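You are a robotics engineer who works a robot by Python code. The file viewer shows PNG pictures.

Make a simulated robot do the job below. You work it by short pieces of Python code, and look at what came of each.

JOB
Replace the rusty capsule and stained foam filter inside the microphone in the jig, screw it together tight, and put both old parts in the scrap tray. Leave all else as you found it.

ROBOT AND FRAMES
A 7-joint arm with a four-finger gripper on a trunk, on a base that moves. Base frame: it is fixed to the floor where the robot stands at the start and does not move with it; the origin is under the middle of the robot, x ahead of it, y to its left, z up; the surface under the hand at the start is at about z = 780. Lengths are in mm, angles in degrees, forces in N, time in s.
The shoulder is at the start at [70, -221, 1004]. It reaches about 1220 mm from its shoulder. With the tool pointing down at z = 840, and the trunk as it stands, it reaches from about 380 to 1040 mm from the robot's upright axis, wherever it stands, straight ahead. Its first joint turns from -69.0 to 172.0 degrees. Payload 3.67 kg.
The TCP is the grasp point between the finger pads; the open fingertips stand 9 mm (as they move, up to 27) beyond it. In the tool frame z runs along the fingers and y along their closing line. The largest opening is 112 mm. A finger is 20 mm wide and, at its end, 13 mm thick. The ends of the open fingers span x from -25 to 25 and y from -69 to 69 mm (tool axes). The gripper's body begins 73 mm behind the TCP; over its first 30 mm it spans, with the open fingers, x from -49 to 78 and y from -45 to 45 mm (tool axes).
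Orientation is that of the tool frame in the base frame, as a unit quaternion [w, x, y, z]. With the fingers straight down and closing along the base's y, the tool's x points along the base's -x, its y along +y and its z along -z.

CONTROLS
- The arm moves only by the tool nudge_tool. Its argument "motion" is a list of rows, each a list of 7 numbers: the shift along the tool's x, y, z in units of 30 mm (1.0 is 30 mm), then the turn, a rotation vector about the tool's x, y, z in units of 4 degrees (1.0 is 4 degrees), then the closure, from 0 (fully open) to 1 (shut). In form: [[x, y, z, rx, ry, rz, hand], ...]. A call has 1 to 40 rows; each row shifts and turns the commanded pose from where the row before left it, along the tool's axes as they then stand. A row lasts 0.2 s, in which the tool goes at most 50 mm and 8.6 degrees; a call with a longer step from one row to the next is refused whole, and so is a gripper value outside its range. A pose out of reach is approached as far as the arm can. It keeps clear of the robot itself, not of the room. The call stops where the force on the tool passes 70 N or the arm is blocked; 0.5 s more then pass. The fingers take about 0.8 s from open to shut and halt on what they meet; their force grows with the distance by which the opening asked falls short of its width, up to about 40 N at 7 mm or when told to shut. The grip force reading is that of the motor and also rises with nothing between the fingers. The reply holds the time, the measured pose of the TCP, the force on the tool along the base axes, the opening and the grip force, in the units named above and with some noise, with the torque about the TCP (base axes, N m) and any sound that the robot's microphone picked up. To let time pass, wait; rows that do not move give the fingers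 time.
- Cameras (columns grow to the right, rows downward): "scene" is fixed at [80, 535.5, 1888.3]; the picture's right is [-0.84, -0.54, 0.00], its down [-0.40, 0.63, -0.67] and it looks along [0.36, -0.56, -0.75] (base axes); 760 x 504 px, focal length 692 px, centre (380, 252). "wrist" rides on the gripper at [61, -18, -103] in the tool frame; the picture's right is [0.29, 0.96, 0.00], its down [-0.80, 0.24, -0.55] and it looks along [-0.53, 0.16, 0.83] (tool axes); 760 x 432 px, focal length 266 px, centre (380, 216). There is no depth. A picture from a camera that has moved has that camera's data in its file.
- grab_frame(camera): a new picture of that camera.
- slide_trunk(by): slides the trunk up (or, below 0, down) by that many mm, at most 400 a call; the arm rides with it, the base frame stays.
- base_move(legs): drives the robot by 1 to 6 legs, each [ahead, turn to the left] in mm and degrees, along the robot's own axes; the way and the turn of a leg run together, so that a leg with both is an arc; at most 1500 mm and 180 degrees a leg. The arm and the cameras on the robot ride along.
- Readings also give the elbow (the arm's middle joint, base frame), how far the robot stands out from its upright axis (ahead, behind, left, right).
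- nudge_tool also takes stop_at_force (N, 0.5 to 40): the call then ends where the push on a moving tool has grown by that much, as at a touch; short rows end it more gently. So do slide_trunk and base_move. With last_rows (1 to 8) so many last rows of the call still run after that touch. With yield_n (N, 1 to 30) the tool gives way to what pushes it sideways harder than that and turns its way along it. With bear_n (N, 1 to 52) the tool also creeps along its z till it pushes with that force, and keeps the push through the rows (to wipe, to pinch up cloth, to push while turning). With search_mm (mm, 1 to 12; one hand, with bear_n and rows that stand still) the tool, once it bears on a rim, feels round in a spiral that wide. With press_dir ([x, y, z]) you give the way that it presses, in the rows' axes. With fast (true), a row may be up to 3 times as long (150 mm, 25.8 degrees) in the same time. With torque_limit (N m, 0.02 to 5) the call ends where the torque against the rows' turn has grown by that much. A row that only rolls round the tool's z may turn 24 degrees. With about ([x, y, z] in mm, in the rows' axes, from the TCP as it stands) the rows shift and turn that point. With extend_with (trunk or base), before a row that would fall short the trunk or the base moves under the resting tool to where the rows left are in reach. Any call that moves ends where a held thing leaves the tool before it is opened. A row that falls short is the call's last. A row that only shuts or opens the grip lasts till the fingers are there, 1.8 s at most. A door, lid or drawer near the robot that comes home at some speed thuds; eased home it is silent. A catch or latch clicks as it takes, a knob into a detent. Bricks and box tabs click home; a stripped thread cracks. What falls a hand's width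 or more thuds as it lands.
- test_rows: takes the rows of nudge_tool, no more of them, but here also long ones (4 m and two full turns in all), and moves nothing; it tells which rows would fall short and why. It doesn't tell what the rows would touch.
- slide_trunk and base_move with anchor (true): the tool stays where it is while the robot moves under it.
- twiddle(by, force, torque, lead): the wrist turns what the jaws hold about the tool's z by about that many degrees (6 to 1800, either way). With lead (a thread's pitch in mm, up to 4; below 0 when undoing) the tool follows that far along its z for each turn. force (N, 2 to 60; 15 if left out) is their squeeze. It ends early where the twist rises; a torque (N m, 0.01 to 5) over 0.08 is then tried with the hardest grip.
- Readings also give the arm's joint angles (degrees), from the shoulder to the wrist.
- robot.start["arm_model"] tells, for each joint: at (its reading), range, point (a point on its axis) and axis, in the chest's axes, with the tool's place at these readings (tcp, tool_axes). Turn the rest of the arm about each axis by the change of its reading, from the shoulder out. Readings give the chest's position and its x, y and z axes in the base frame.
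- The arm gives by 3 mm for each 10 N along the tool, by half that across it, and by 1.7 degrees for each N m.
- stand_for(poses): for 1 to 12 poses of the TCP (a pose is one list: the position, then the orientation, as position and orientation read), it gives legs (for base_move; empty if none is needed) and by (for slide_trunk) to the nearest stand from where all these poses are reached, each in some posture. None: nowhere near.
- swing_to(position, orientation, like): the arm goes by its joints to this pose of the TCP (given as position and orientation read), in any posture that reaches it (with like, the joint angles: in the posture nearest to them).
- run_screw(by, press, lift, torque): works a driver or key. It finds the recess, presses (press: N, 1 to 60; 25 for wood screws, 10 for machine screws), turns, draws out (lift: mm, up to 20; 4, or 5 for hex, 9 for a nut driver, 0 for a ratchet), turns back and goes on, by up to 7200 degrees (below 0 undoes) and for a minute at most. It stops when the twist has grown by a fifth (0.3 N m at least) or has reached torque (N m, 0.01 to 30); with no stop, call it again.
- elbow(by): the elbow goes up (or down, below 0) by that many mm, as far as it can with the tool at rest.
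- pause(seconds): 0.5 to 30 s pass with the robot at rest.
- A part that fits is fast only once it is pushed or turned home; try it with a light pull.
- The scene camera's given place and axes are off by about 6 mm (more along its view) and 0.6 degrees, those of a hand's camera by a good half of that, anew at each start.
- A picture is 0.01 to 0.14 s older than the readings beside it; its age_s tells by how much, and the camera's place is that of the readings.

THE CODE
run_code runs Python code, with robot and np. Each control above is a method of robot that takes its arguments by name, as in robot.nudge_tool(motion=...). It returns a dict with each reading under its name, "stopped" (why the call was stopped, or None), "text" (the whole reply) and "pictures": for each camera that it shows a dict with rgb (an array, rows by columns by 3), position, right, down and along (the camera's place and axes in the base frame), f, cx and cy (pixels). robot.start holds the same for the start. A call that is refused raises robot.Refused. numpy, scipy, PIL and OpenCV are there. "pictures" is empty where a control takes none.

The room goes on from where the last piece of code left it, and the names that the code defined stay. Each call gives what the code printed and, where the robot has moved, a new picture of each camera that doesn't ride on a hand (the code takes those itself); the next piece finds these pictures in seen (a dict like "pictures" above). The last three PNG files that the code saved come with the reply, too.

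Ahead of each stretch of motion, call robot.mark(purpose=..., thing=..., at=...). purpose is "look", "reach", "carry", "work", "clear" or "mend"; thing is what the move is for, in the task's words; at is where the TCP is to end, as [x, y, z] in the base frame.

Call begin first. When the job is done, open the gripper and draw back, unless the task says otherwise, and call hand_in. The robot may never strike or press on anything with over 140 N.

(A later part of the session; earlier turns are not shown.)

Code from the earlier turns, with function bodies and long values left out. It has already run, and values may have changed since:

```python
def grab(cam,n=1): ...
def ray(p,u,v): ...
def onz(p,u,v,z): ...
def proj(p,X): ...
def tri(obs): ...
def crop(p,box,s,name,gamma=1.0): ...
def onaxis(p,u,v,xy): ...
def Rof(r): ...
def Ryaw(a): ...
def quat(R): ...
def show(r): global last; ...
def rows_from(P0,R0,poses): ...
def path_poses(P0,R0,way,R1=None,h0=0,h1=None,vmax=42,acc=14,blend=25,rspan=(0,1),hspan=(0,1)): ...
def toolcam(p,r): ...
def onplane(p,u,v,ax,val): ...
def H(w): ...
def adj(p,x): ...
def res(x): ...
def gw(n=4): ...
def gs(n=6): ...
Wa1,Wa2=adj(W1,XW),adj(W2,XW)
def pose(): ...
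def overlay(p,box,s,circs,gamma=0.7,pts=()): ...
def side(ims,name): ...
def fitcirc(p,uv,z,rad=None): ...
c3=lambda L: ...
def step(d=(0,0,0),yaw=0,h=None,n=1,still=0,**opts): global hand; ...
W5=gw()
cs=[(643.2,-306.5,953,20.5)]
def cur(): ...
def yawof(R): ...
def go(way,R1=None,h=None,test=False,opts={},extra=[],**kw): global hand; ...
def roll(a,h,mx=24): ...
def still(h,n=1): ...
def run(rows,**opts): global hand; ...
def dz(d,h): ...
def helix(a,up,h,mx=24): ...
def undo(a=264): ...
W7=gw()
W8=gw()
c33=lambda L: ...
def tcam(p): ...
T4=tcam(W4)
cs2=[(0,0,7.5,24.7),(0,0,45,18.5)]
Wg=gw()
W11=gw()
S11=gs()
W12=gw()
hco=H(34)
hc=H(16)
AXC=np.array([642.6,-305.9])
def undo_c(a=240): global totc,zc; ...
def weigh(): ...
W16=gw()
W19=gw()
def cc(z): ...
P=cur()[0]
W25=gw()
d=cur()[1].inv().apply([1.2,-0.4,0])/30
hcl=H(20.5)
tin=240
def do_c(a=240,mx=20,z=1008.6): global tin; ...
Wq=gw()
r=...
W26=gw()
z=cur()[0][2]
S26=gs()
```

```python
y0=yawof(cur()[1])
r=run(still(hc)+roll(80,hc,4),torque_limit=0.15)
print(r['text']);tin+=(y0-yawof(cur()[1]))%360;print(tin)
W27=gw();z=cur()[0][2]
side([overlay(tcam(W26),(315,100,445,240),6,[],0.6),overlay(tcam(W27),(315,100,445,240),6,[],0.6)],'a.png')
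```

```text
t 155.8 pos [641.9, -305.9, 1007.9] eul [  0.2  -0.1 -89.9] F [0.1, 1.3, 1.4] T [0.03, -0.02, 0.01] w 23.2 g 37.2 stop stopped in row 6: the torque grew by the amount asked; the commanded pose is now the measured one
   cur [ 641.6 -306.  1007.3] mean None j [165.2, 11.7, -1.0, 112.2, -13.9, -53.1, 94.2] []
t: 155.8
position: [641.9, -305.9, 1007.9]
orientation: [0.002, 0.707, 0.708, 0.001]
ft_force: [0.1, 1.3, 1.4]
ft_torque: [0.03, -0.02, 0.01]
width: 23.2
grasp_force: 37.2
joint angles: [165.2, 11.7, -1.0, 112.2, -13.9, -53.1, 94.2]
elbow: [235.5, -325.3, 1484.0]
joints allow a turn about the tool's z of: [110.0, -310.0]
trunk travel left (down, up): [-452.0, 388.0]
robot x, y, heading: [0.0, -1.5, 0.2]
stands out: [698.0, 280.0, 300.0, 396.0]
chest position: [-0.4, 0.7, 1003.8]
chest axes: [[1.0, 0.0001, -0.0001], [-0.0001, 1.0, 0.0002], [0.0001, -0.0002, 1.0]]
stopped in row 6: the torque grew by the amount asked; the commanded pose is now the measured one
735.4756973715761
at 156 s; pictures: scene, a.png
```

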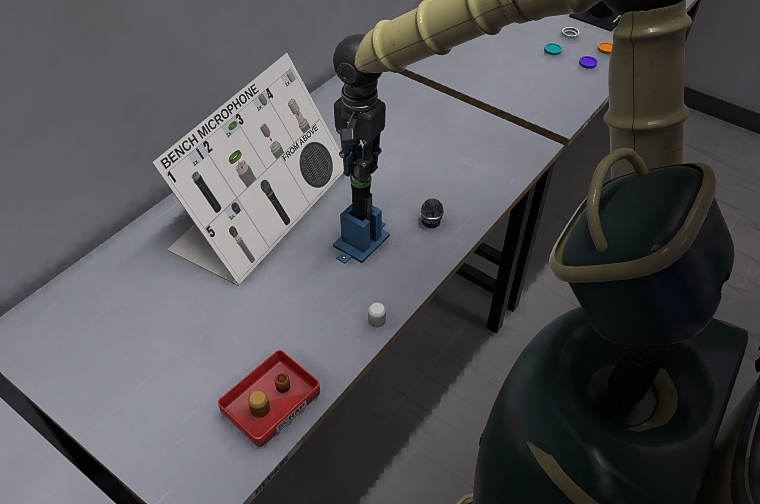

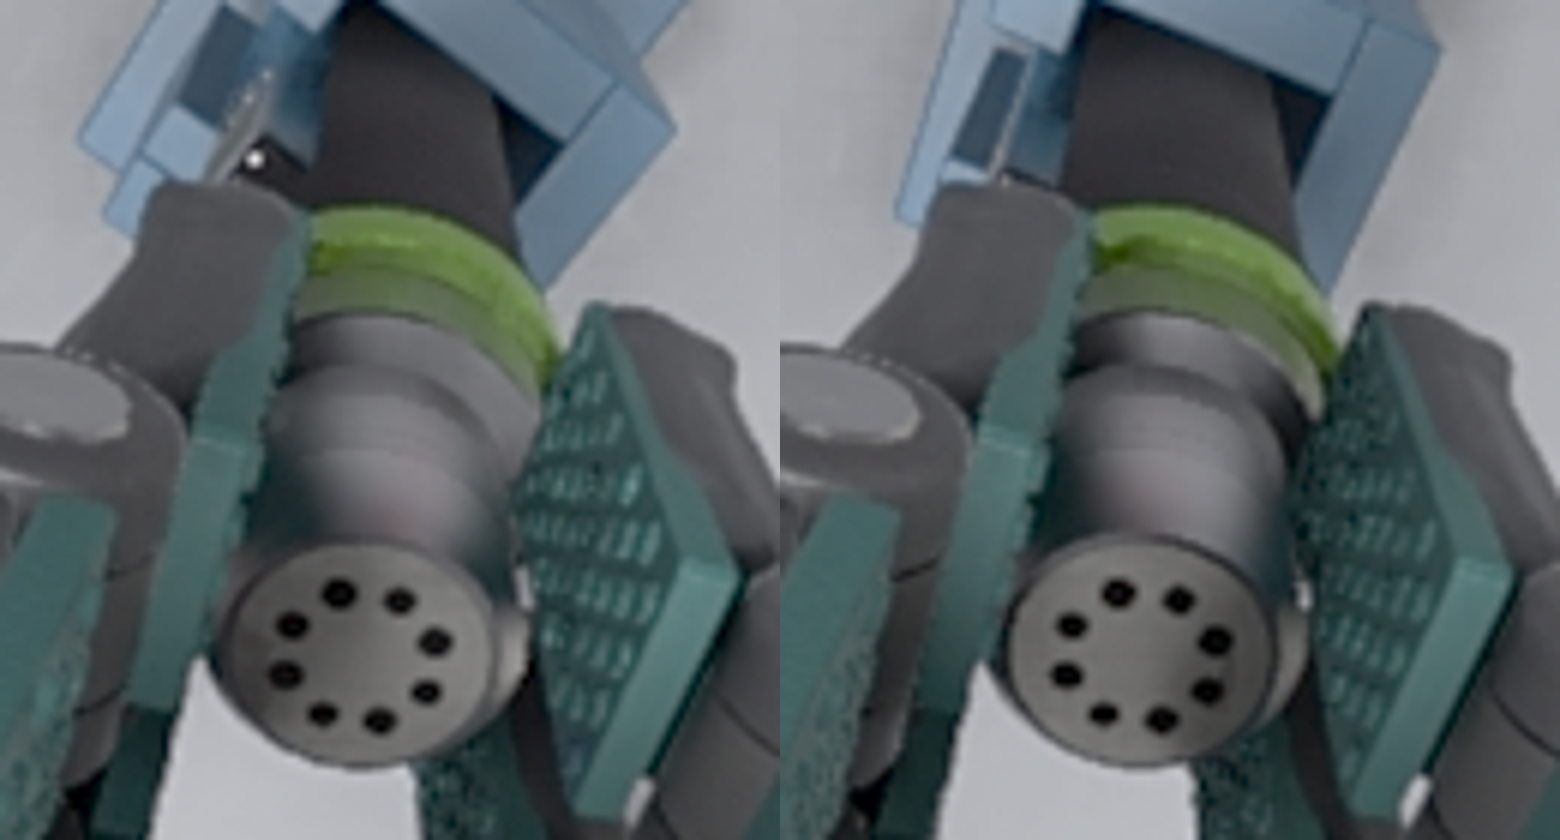

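```python
y0=yawof(cur()[1])
r=run(roll(45,hc,1.5),torque_limit=0.35)
print(r['text']);tin+=(y0-yawof(cur()[1])+20)%360-20;print(tin)
W28=gw()
side([overlay(tcam(W27),(315,100,445,240),6,[],0.6),overlay(tcam(W28),(315,100,445,240),6,[],0.6)],'a.png')
```

```text
t 156.8 pos [642.1, -306.1, 1007.9] eul [  0.1   0.1 -91.8] F [1.0, 0.2, 1.3] T [0.05, 0.07, 0.02] w 23.2 g 37.7 stop stopped in row 3: the torque grew by the amount asked; the commanded pose is now the measured one
   cur [ 642.1 -306.1 1007.4] mean None j [165.1, 11.2, -1.4, 112.1, -13.0, -53.1, 95.2] []
t: 156.8
position: [642.1, -306.1, 1007.9]
orientation: [0.0, 0.718, 0.696, 0.001]
ft_force: [1.0, 0.2, 1.3]
ft_torque: [0.05, 0.07, 0.02]
width: 23.2
grasp_force: 37.7
joint angles: [165.1, 11.2, -1.4, 112.1, -13.0, -53.1, 95.2]
elbow: [236.9, -325.1, 1488.5]
joints allow a turn about the tool's z of: [110.0, -310.0]
trunk travel left (down, up): [-452.0, 388.0]
robot x, y, heading: [0.0, -1.5, 0.2]
stands out: [698.0, 280.0, 300.0, 392.0]
chest position: [-0.4, 0.7, 1003.8]
chest axes: [[1.0, 0.0, -0.0001], [0.0, 1.0, 0.0003], [0.0001, -0.0003, 1.0]]
stopped in row 3: the torque grew by the amount asked; the commanded pose is now the measured one
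737.4037605402342
at 157 s; pictures: scene, a.png
```

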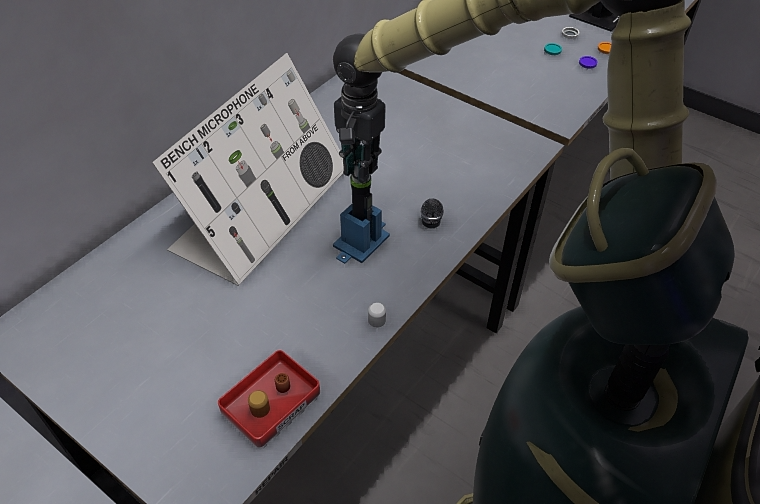

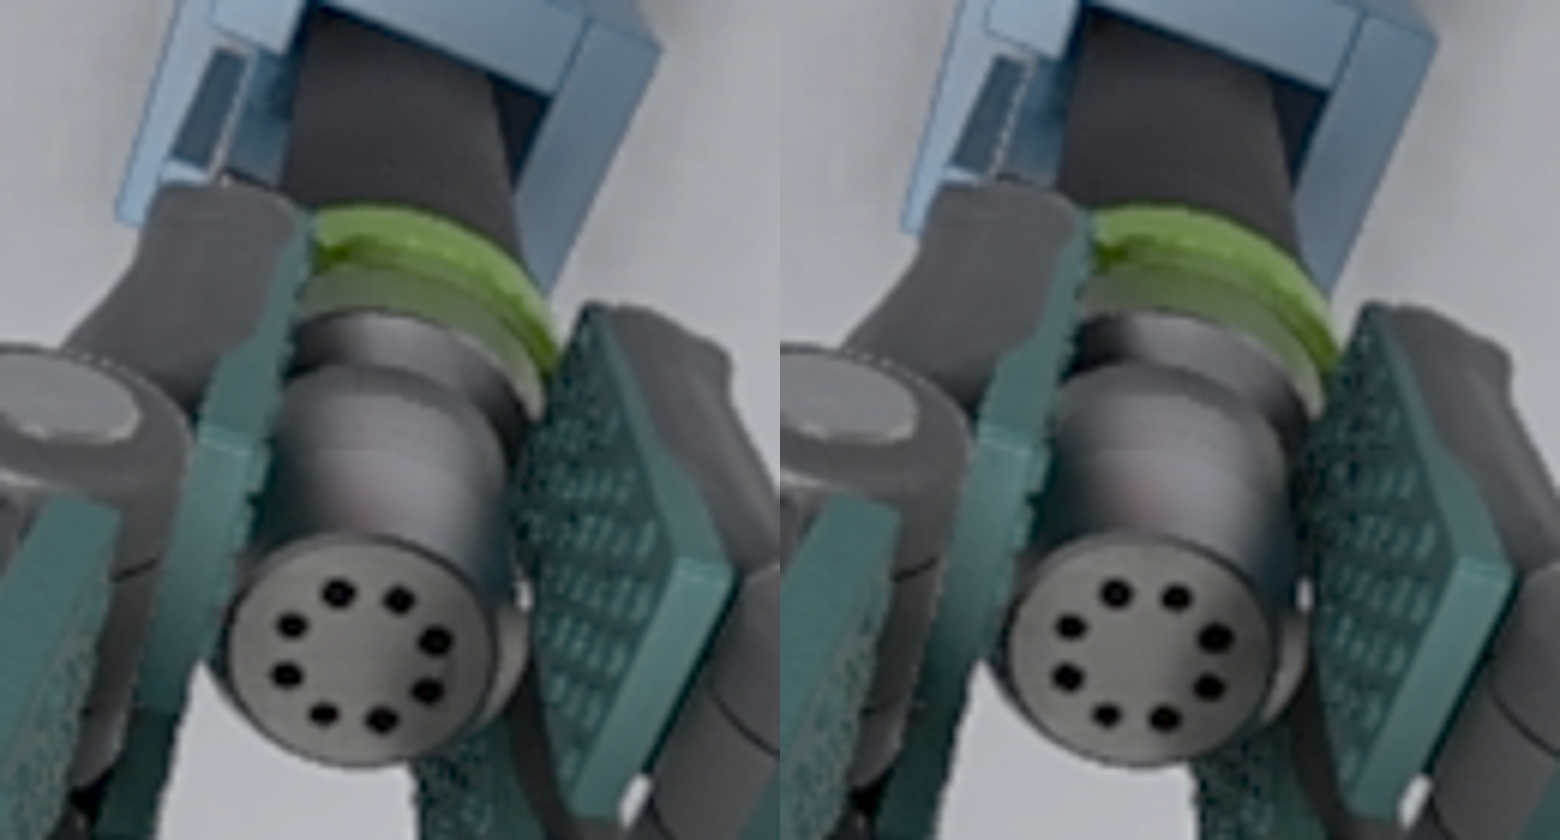

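```python
print(tri([(W19,1289/2,554/2),(Wa1,1131/2,100/2),(W5,190+44/3,60+313/3)]))
NF=np.array([501.,-147.5])
robot.mark(purpose='clear',thing='new capsule',at=[642,-306,1055])
r=run(still(H(38)))
robot.mark(purpose='reach',thing='new foam filter',at=[*NF,816])
P=cur()[0]
r=go([(P[0],P[1],1068),(*NF,1050),(*NF,866)],Ryaw(-15),h=H(54),blend=[28,110],rspan=(0.1,1),hspan=(0.2,0.9));print(r['elbow'])
W29=gw();S29=gs(10)
side([overlay(W29,(320,80,440,220),6,[(*NF,780,17),(*NF,818,13)]),overlay(S11,(340,150,380,200),12,[(*AXC,974,16.5),(*AXC,1003,12)],0.6),overlay(S29,(340,150,380,200),12,[(*AXC,974,16.5),(*AXC,1003,12)],0.6)],'a.png')
```

```text
(array([ 501.59838231, -147.71404234,  821.21649709]), [0.547973574010414, 1.9044639962502816, 2.155067126769252])
t 157.4 pos [642.2, -307.5, 1006.7] eul [  0.1   0.1 -91.8] F [0.9, 0.5, 0.1] T [0.02, 0.01, -0.01] w 38.2 g 0.0 stop None
   cur [ 642.3 -307.  1006.6] mean [-0.04, 0.57, 0.13] j [165.1, 11.2, -1.5, 112.1, -13.0, -53.1, 95.2] []
t 161.1 pos [499.8, -145.4, 866.7] eul [ -0.1   0.1 -14.6] F [1.3, -0.9, 0.2] T [0.0, -0.01, 0.01] w 54.8 g 0.1 stop None
   cur [ 499.3 -145.6  866.3] mean None j [145.4, 37.8, 39.5, 135.9, -63.7, -57.0, 85.6] []
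[333.8, -521.4, 1337.6]
at 161 s; pictures: scene, a.png
```

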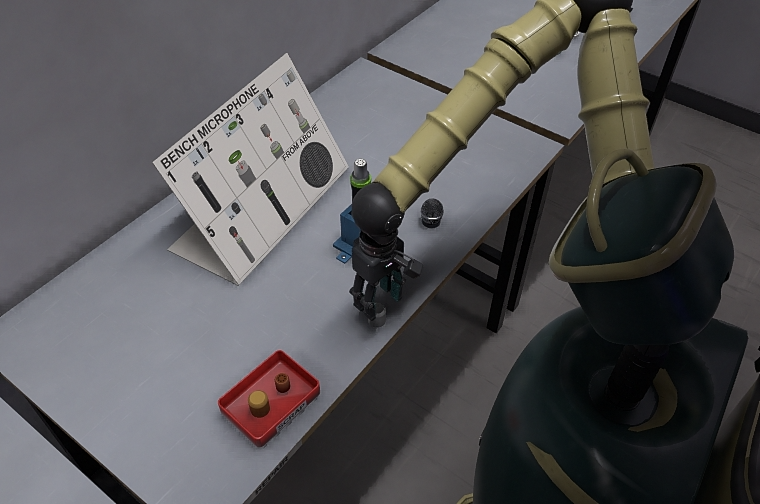

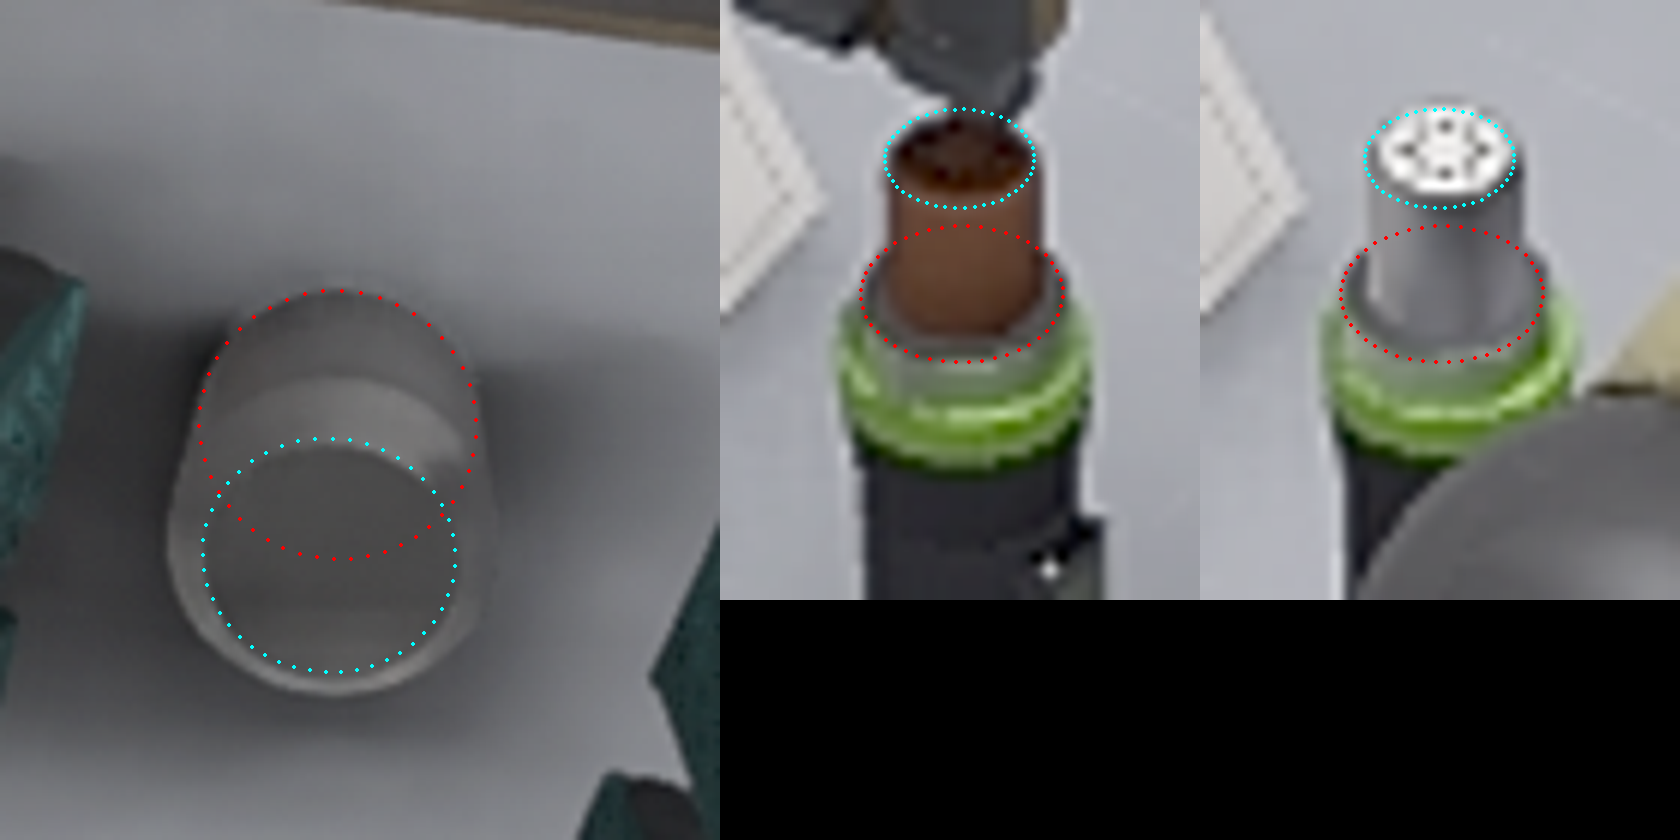

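```python
Xn=onz(W29,320+333/6,80+561/6,820);print(Xn)
r=go([(*Xn[:2],816)],Ryaw(-15),h=H(46),acc=10)
W30=gw()
cf=[(0,0,-4,13),(0,0,35.5,17)]
side([overlay(tcam(W12),(320,130,440,260),7,cf,0.6,pts=[(0,0,-4)]),overlay(tcam(W30),(320,130,440,260),7,cf,0.6,pts=[(0,0,-4)])],'a.png')
```

```text
[ 500.1527208  -147.04850317  820.        ]
t 162.3 pos [500.0, -148.7, 815.8] eul [  0.1  -0.1 -15.3] F [-0.7, -0.3, 0.7] T [0.02, -0.02, -0.01] w 45.8 g 0.0 stop None
   cur [ 500.5 -148.2  816. ] mean None j [141.4, 36.0, 36.3, 136.9, -70.6, -51.6, 89.8] []
at 162 s; pictures: scene, a.png
```

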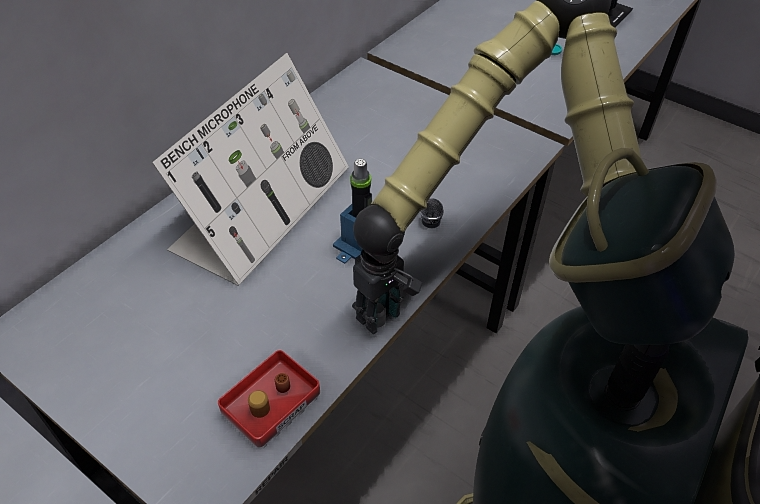

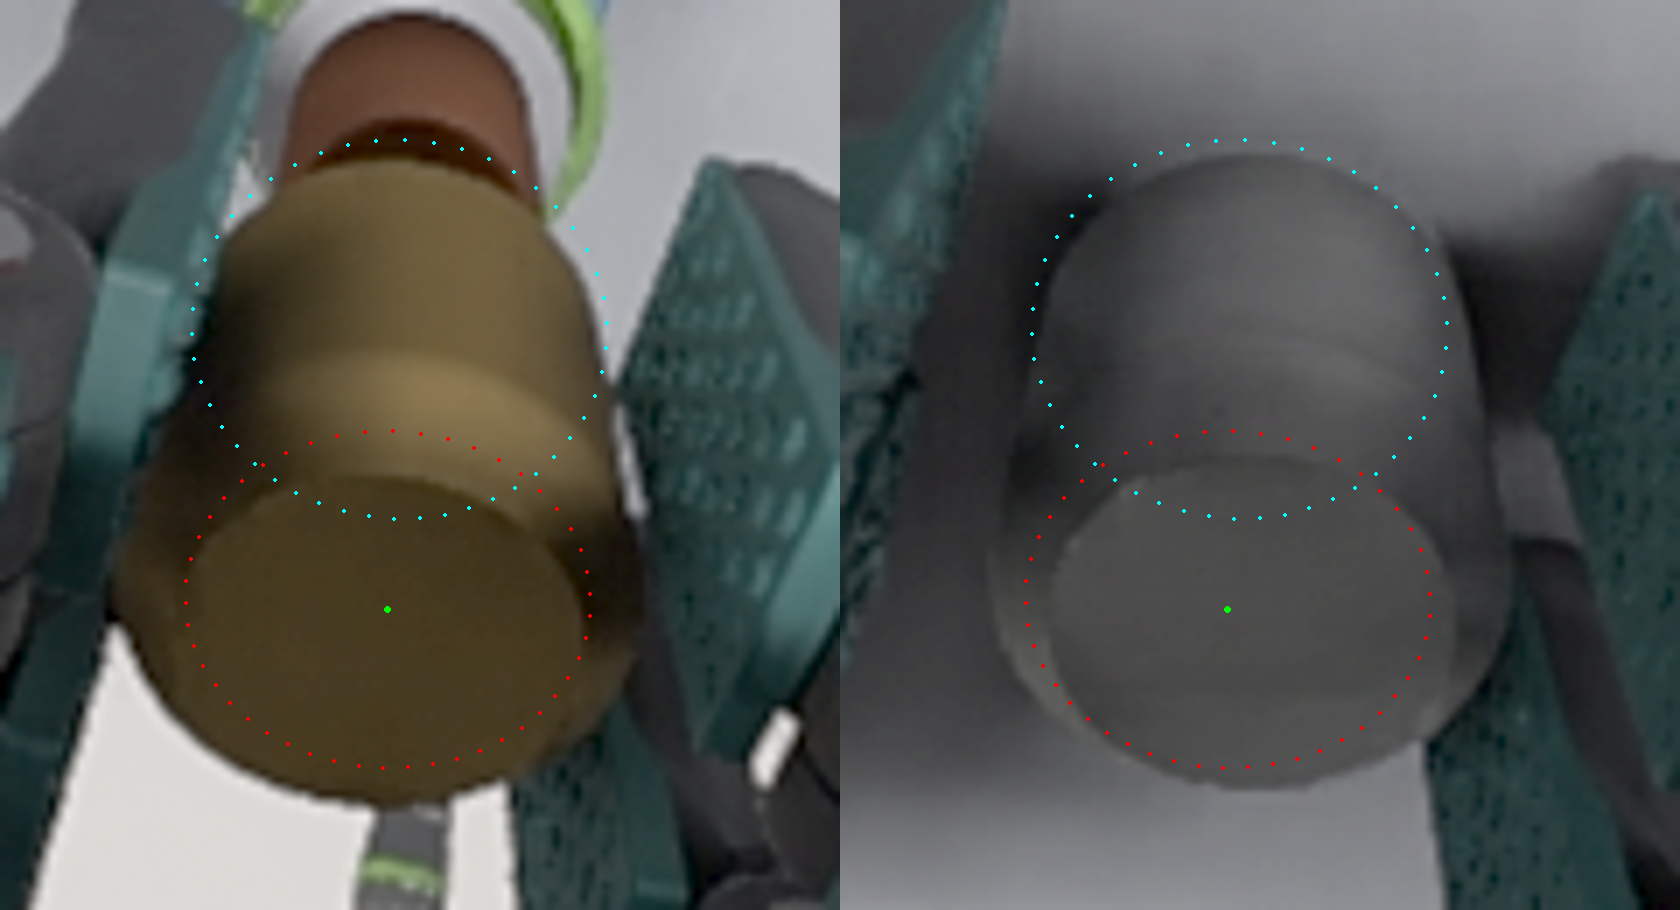

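```python
hf=H(27.5)
r=run([[-0.2/30,1.5/30,0,0,0,0,H(41)]]+still(hf,2))
robot.mark(purpose='carry',thing='new foam filter',at=[*AXC,1010])
if 30<r['width']<36:
    P=cur()[0]
    r=go([(P[0],P[1],1066),(642,-306,1074),(642,-306,1054)],Ryaw(0),blend=[100,18])
W31=gw();z=cur()[0][2]
def cf2(z): return [(0,0,z-953,20.5),(0,0,35.5,17),(0,0,z-974,16.5),(0,0,z-974,12.3),(0,0,z-1003,12.3)]
side([overlay(tcam(W12),(330,100,430,250),7,cf2(1065.6),0.6),overlay(tcam(W31),(330,100,430,250),7,cf2(z),0.6)],'a.png')
```

```text
t 163.2 pos [503.4, -146.7, 816.8] eul [  0.2  -0.1 -15.3] F [1.3, -0.2, 0.7] T [0.0, -0.02, -0.01] w 32.1 g 19.6 stop None
   cur [ 503.2 -147.   817.1] mean [-0.31, 0.33, 0.7] j [141.4, 35.9, 36.4, 136.7, -70.3, -51.6, 89.6] []
t 166.2 pos [641.7, -307.4, 1054.3] eul [-0.  -0.1  0.1] F [-0.4, -0.5, -0.8] T [0.0, 0.02, 0.0] w 31.6 g 19.3 stop None
   cur [ 641.4 -307.3 1054.5] mean None j [150.3, 50.6, 43.8, 109.4, -56.2, -85.2, 42.2] []
at 166 s; pictures: scene, a.png
```

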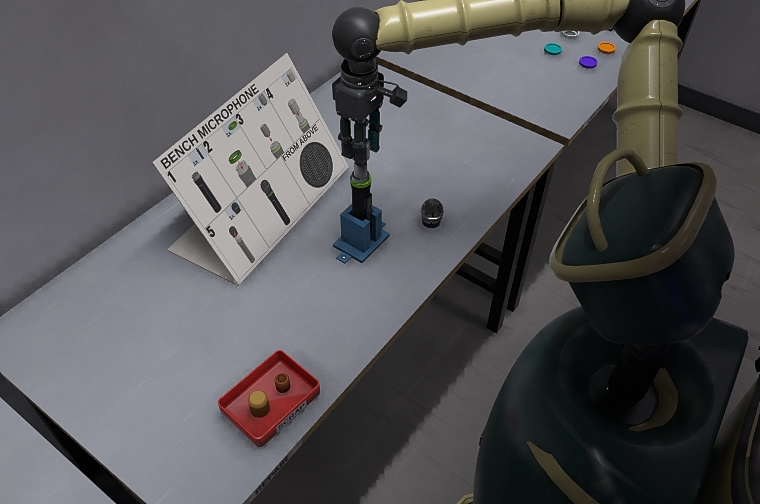

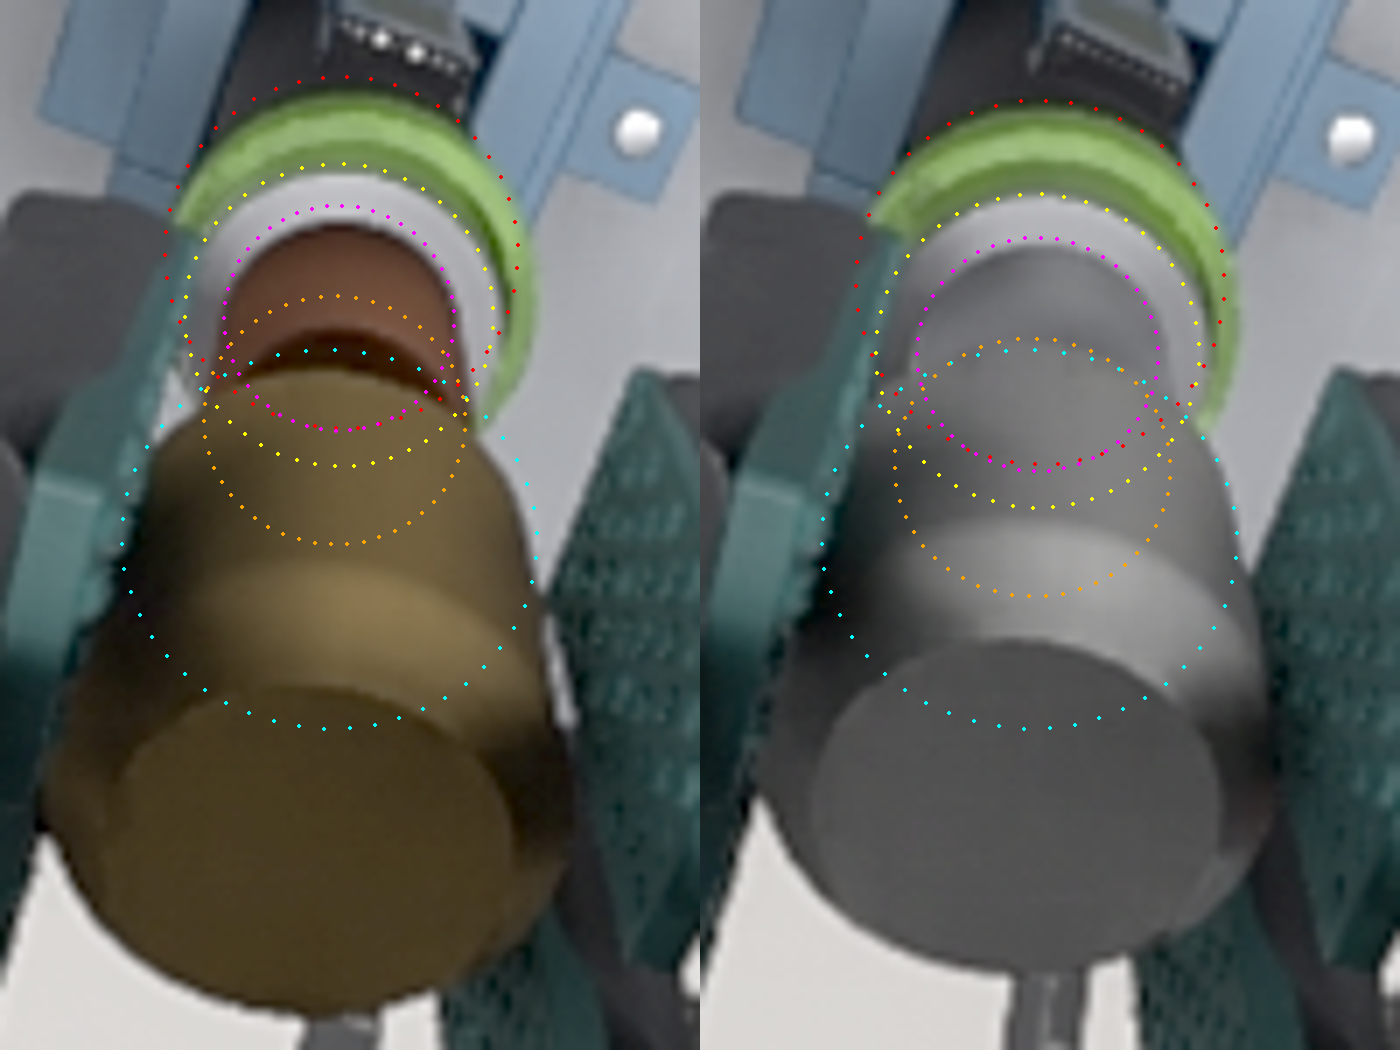

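```python
P=cur()[0];Q=P[:2]+[1.5,0]
r=go([(*Q,1045),(*Q,1004)],Ryaw(0),vmax=3.5,acc=2,blend=3,opts=dict(stop_at_force=3.0))
W32=gw();z=cur()[0][2]
side([overlay(tcam(W11),(330,110,430,250),7,cf2(1009.9)[:3],0.6),overlay(tcam(W32),(330,110,430,250),7,cf2(z)[:3],0.6)],'a.png')
```

```text
t 169.7 pos [642.5, -305.8, 1011.0] eul [ 0.  -0.1  0. ] F [-0.4, 0.6, 1.7] T [0.01, -0.02, 0.03] w 31.6 g 18.9 stop stopped in row 15: the force on the tool changed by as much as was asked; the commanded pose now lies on the row's line, as far along as the tool got
   cur [ 642.3 -305.7 1010.8] mean None j [148.3, 51.3, 42.4, 111.9, -58.7, -81.6, 43.4] []
at 170 s; pictures: scene, a.png
```

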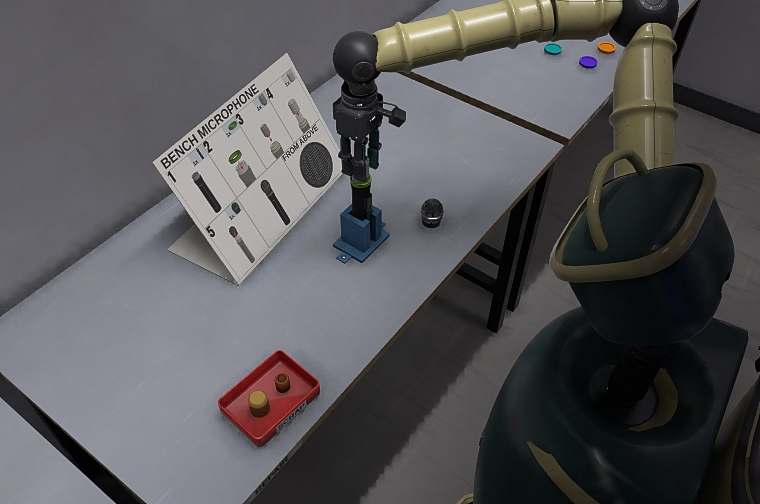

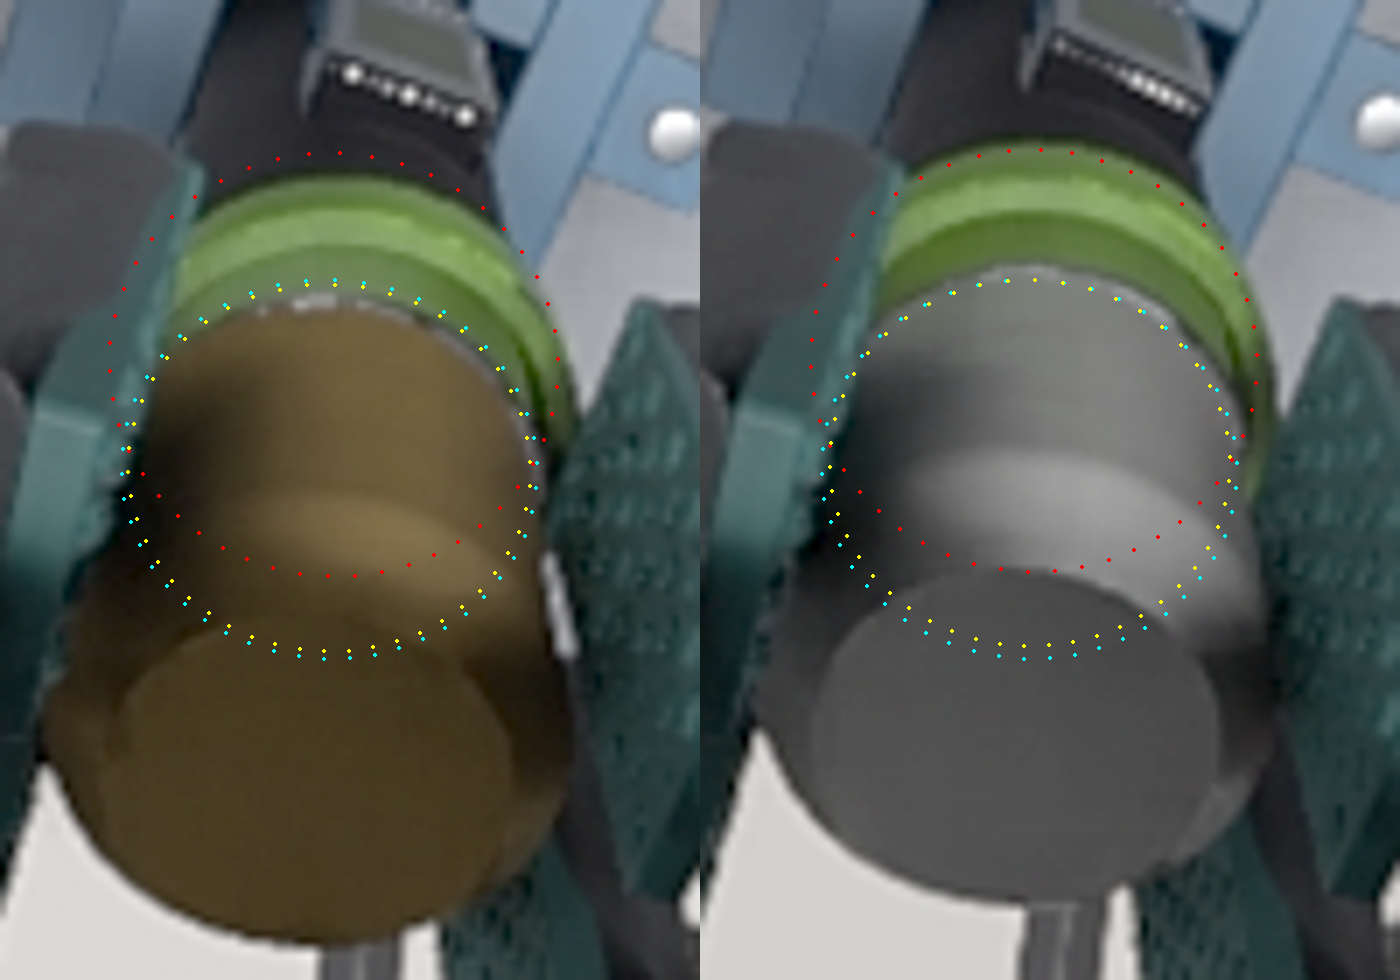

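```python
robot.mark(purpose='clear',thing='new foam filter',at=[642,-306,1060])
r=run(still(H(46)))
robot.mark(purpose='reach',thing='microphone grille',at=[545.6,-440.3,824])
P=cur()[0]
r=go([(P[0],P[1],1074),(545.6,-440.3,1062),(545.6,-440.3,884)],Ryaw(70),h=H(72),blend=[28,80],rspan=(0.1,1),hspan=(0.2,0.9));print(r['elbow'])
W33=gw();S33=gs(10)
cg=[(545.6,-440.3,780,18.5),(545.6,-440.3,816.5,24.7)]
side([overlay(W33,(320,80,440,220),5,cg),overlay(Wg,(320,130,440,270),5,cg),overlay(S33,(340,145,380,200),12,[(*AXC,974,16.5),(*AXC,1014,13)],0.6)],'a.png')
```

```text
t 170.2 pos [644.4, -304.5, 1011.6] eul [ 0.  -0.1  0. ] F [0.1, -0.1, 0.7] T [0.02, 0.01, -0.03] w 45.9 g 0.0 stop None
   cur [ 644.  -305.9 1011.1] mean [0.15, -0.28, 0.42] j [148.2, 51.2, 42.4, 111.8, -58.7, -81.5, 43.4] []
t 173.1 pos [544.4, -441.7, 885.5] eul [ 0.2  0.4 69.8] F [0.5, 0.7, -0.2] T [-0.02, 0.01, 0.0] w 71.1 g 0.0 stop None
   cur [ 544.8 -442.2  886. ] mean None j [149.5, 78.4, 37.9, 124.4, -78.1, -90.5, -28.9] []
[159.5, -725.8, 1099.2]
at 173 s; pictures: scene, a.png
```

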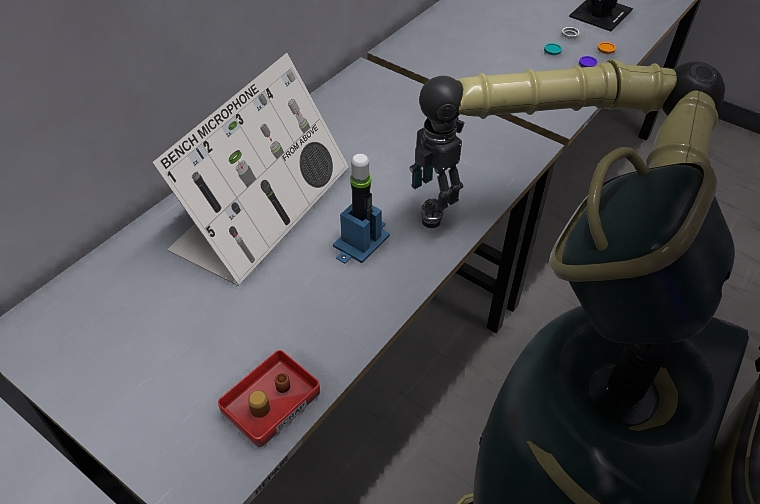

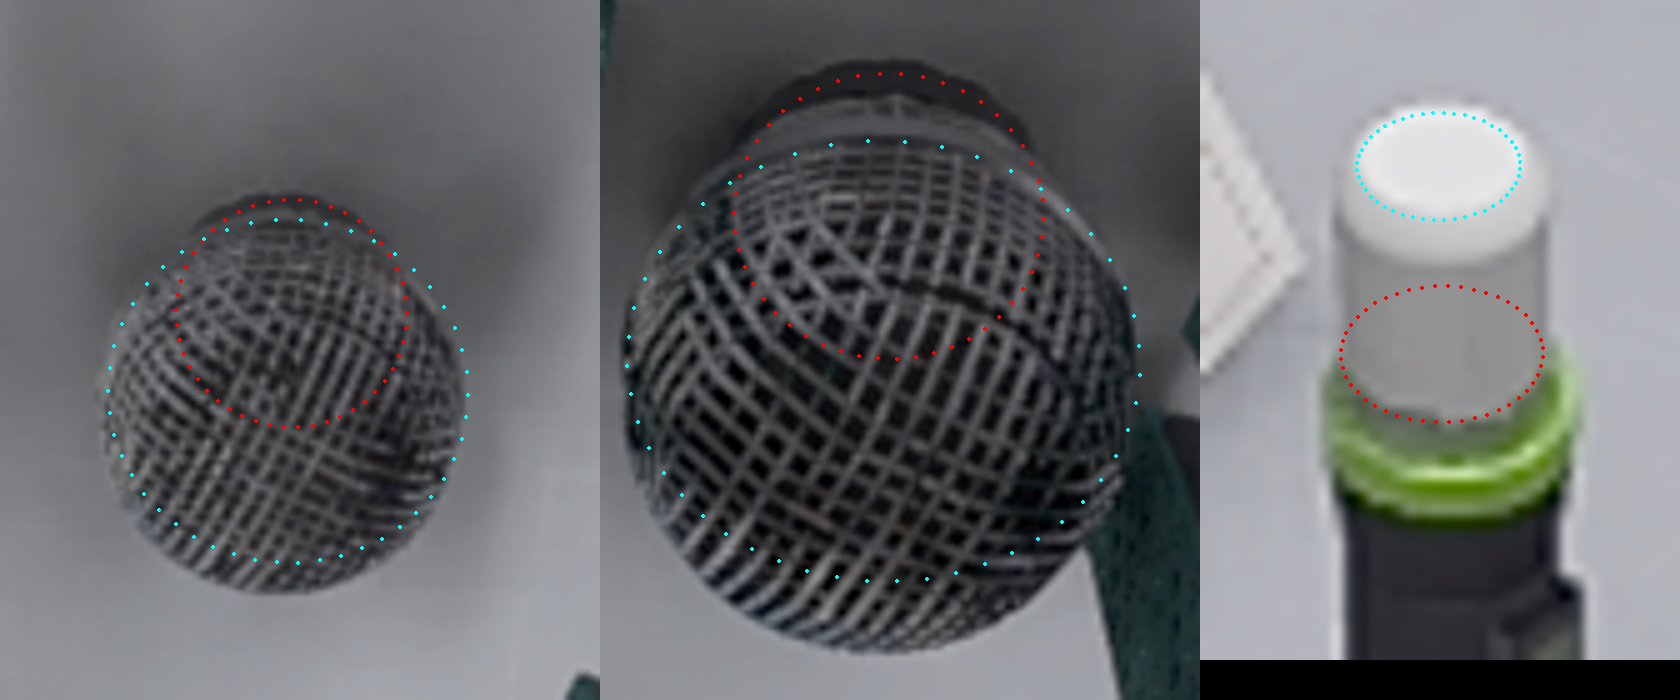

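```python
r=go([(544.9,-442.0,824)],Ryaw(70),h=H(62),acc=10)
W34=gw()
side([overlay(T4,(310,120,450,280),5,cs2),overlay(tcam(W34),(310,120,450,280),5,cs2)],'a.png')
```

```text
t 174.5 pos [542.7, -440.1, 822.2] eul [ 0.3 -0.  70.2] F [-0.3, 0.4, 0.5] T [0.01, -0.01, 0.01] w 61.4 g 0.0 stop None
   cur [ 542.4 -439.8  821.9] mean None j [145.7, 79.2, 34.4, 125.5, -82.6, -84.7, -29.0] []
at 175 s; pictures: scene, a.png
```

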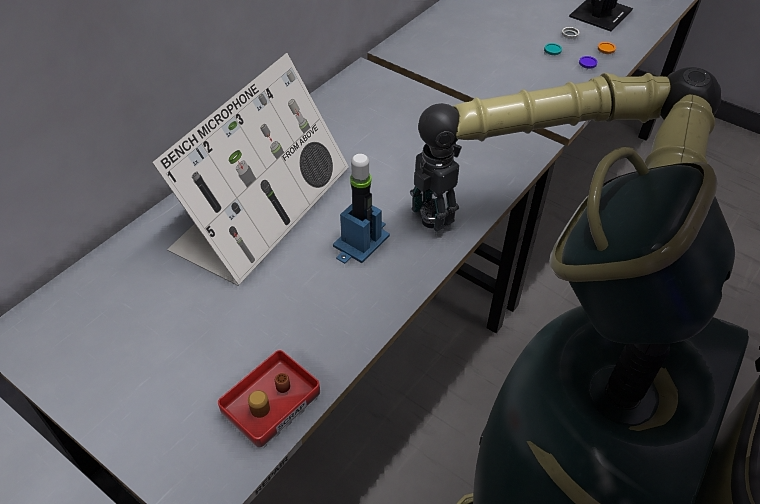

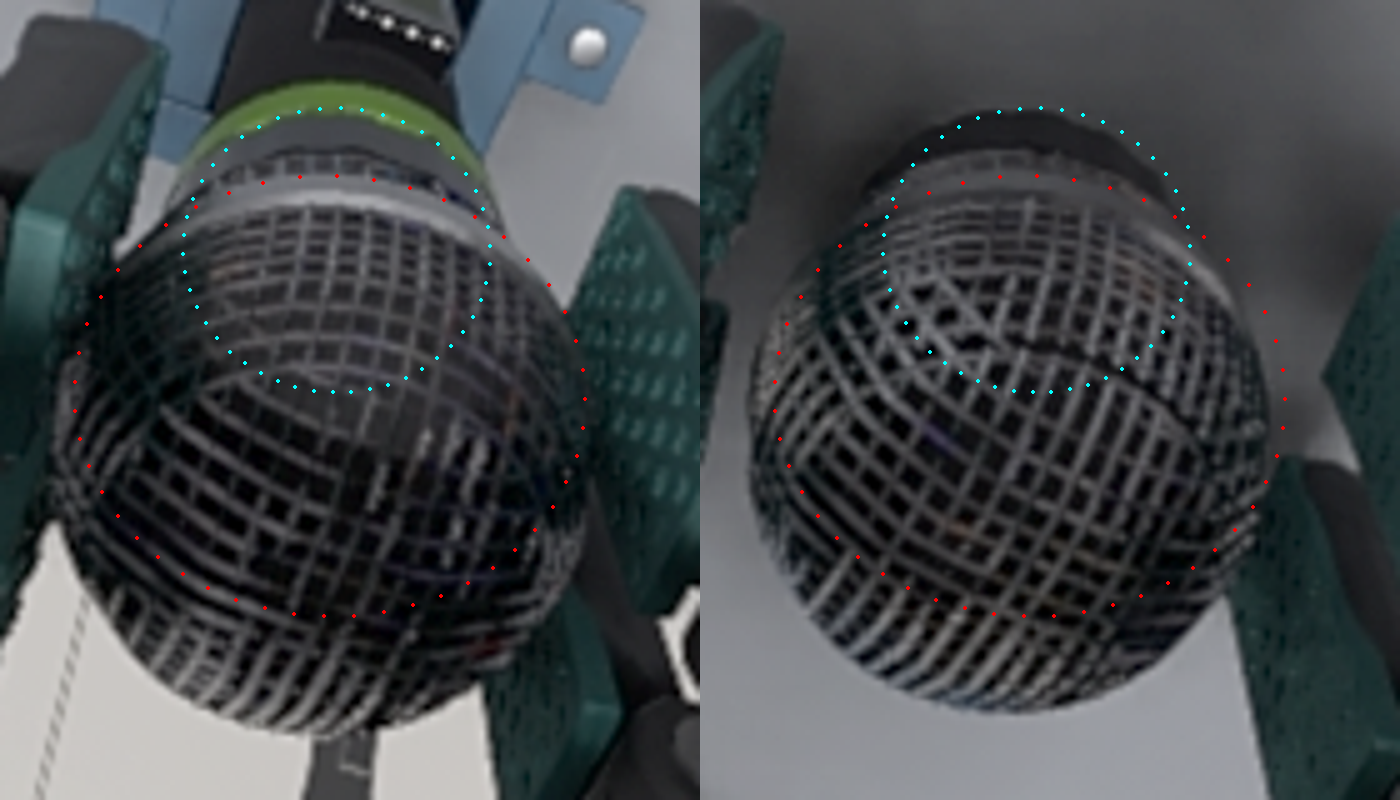

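```python
hg=H(40)
r=run([[0,-1.0/30,0,0,0,0,H(56)]]+still(hg,2))
zg=cur()[0][2]-780;W35=gw()
robot.mark(purpose='carry',thing='microphone grille',at=[*AXC,1011])
if 44<r['width']<50:
    P=cur()[0]
    r=go([(P[0],P[1],1082),(642,-305.8,1088),(642,-305.8,1070)],Ryaw(165),blend=[90,16],rspan=(0.08,0.95))
W36=gw();z=cur()[0][2];S36=gs()
def cg2(z): return [(0,0,z-953,20.5),(0,0,zg,18.5),(0,0,z-974,16.5),(0,0,7.5,24.7)]
side([overlay(tcam(W8),(320,100,440,275),5,cg2(1077.2),0.6),overlay(tcam(W36),(320,100,440,275),5,cg2(z),0.6),overlay(S36,(335,110,390,200),9,[],0.6)],'a.png')
```

```text
t 175.8 pos [544.7, -440.4, 822.2] eul [ 0.3 -0.2 70.2] F [-1.2, 0.9, 1.3] T [-0.02, -0.01, 0.02] w 46.9 g 31.0 stop None
   cur [ 545.3 -440.2  822.3] mean [0.25, -0.06, 1.36] j [145.6, 79.0, 34.4, 125.3, -82.4, -84.5, -29.1] []
t 180.1 pos [642.0, -306.5, 1072.8] eul [  0.2   0.4 164.9] F [-0.2, -0.3, -1.1] T [0.0, 0.01, 0.0] w 46.9 g 31.3 stop None
   cur [ 641.6 -306.8 1072.7] mean None j [142.9, 54.3, 56.2, 108.4, -59.9, -92.6, -119.2] []
at 180 s; pictures: scene, a.png
```

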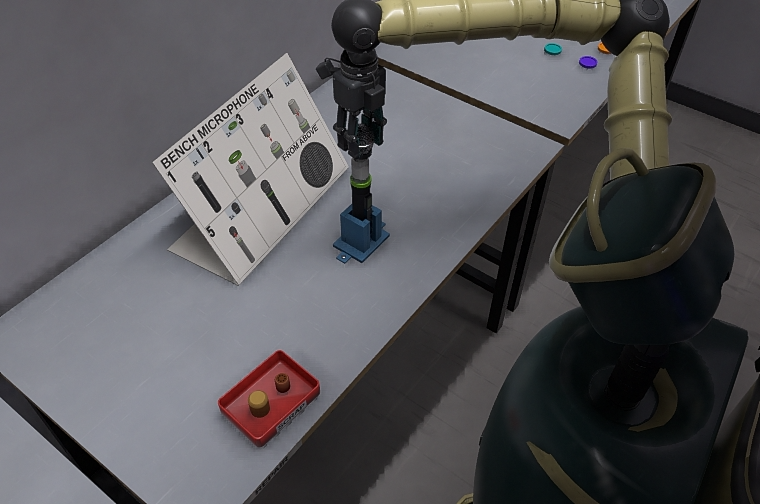

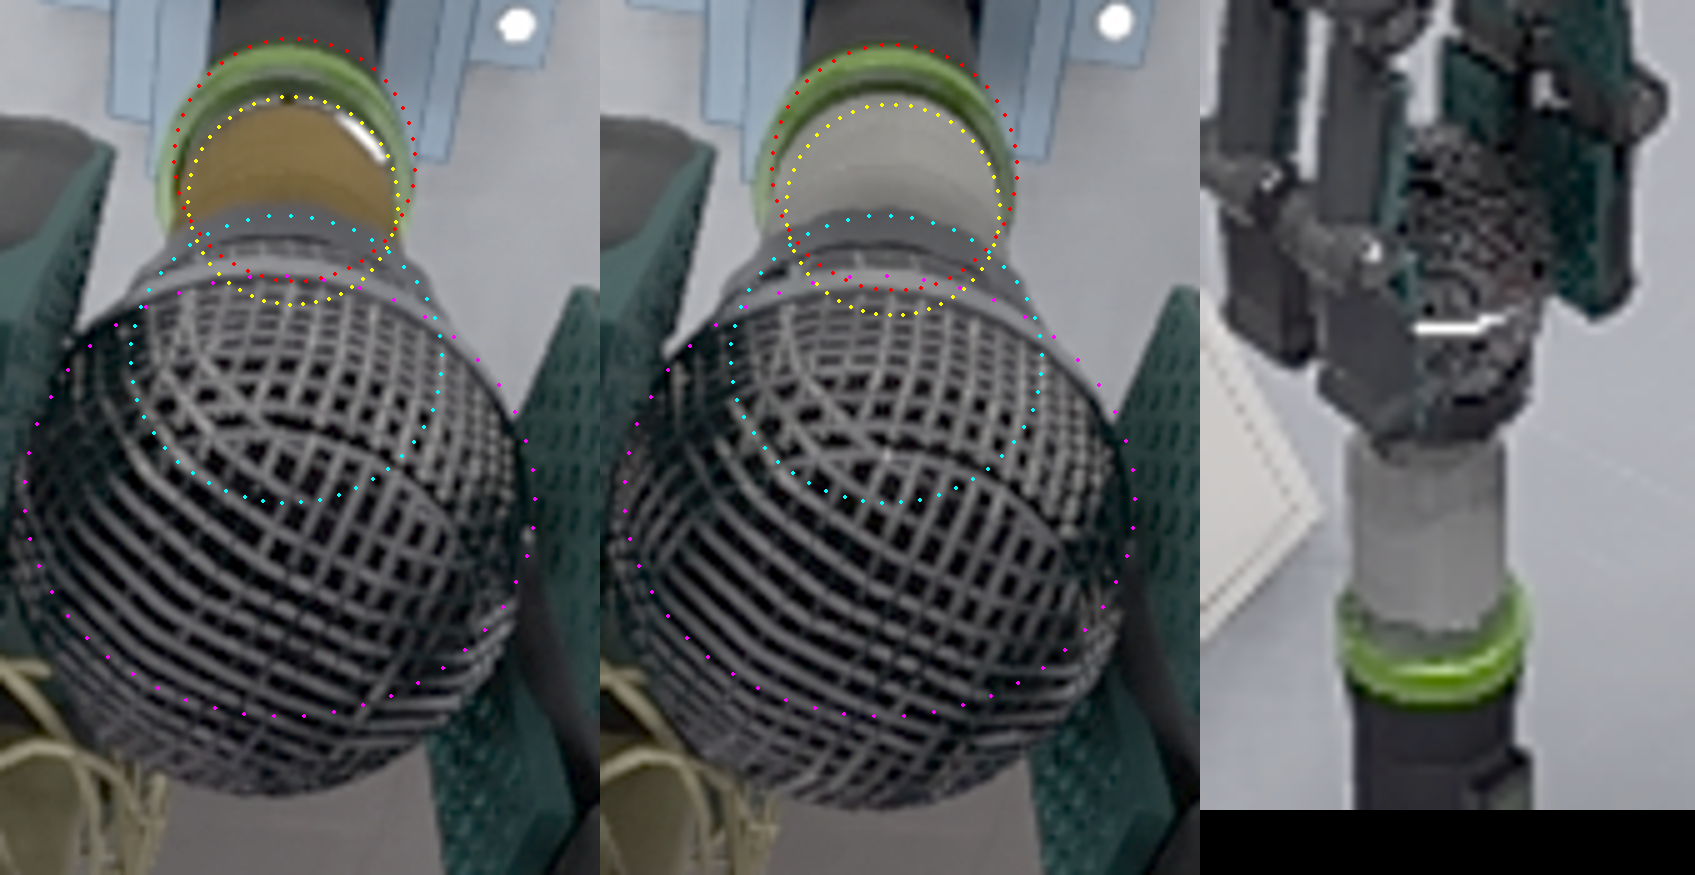

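```python
Q=np.array([642.4,-306.0])
r=go([(*Q,1063),(*Q,1005)],Ryaw(165),vmax=4,acc=2,blend=3,opts=dict(stop_at_force=2.5))
W37=gw();z=cur()[0][2];S37=gs()
side([overlay(tcam(W7),(320,100,440,275),5,cg2(1010.3),0.6),overlay(tcam(W37),(320,100,440,275),5,cg2(z),0.6),overlay(S37,(335,130,390,220),9,cs,0.6)],'a.png')
```

```text
t 183.8 pos [642.9, -306.5, 1016.2] eul [  0.2   0.4 164.9] F [-0.3, 0.5, 0.3] T [-0.01, -0.02, 0.01] w 46.9 g 30.8 stop stopped in row 16: the force on the tool changed by as much as was asked; the commanded pose now lies on the row's line, as far along as the tool got
   cur [ 642.8 -306.8 1016.2] mean None j [140.8, 55.5, 53.7, 111.6, -62.9, -88.1, -118.2] []
at 184 s; pictures: scene, a.png
```

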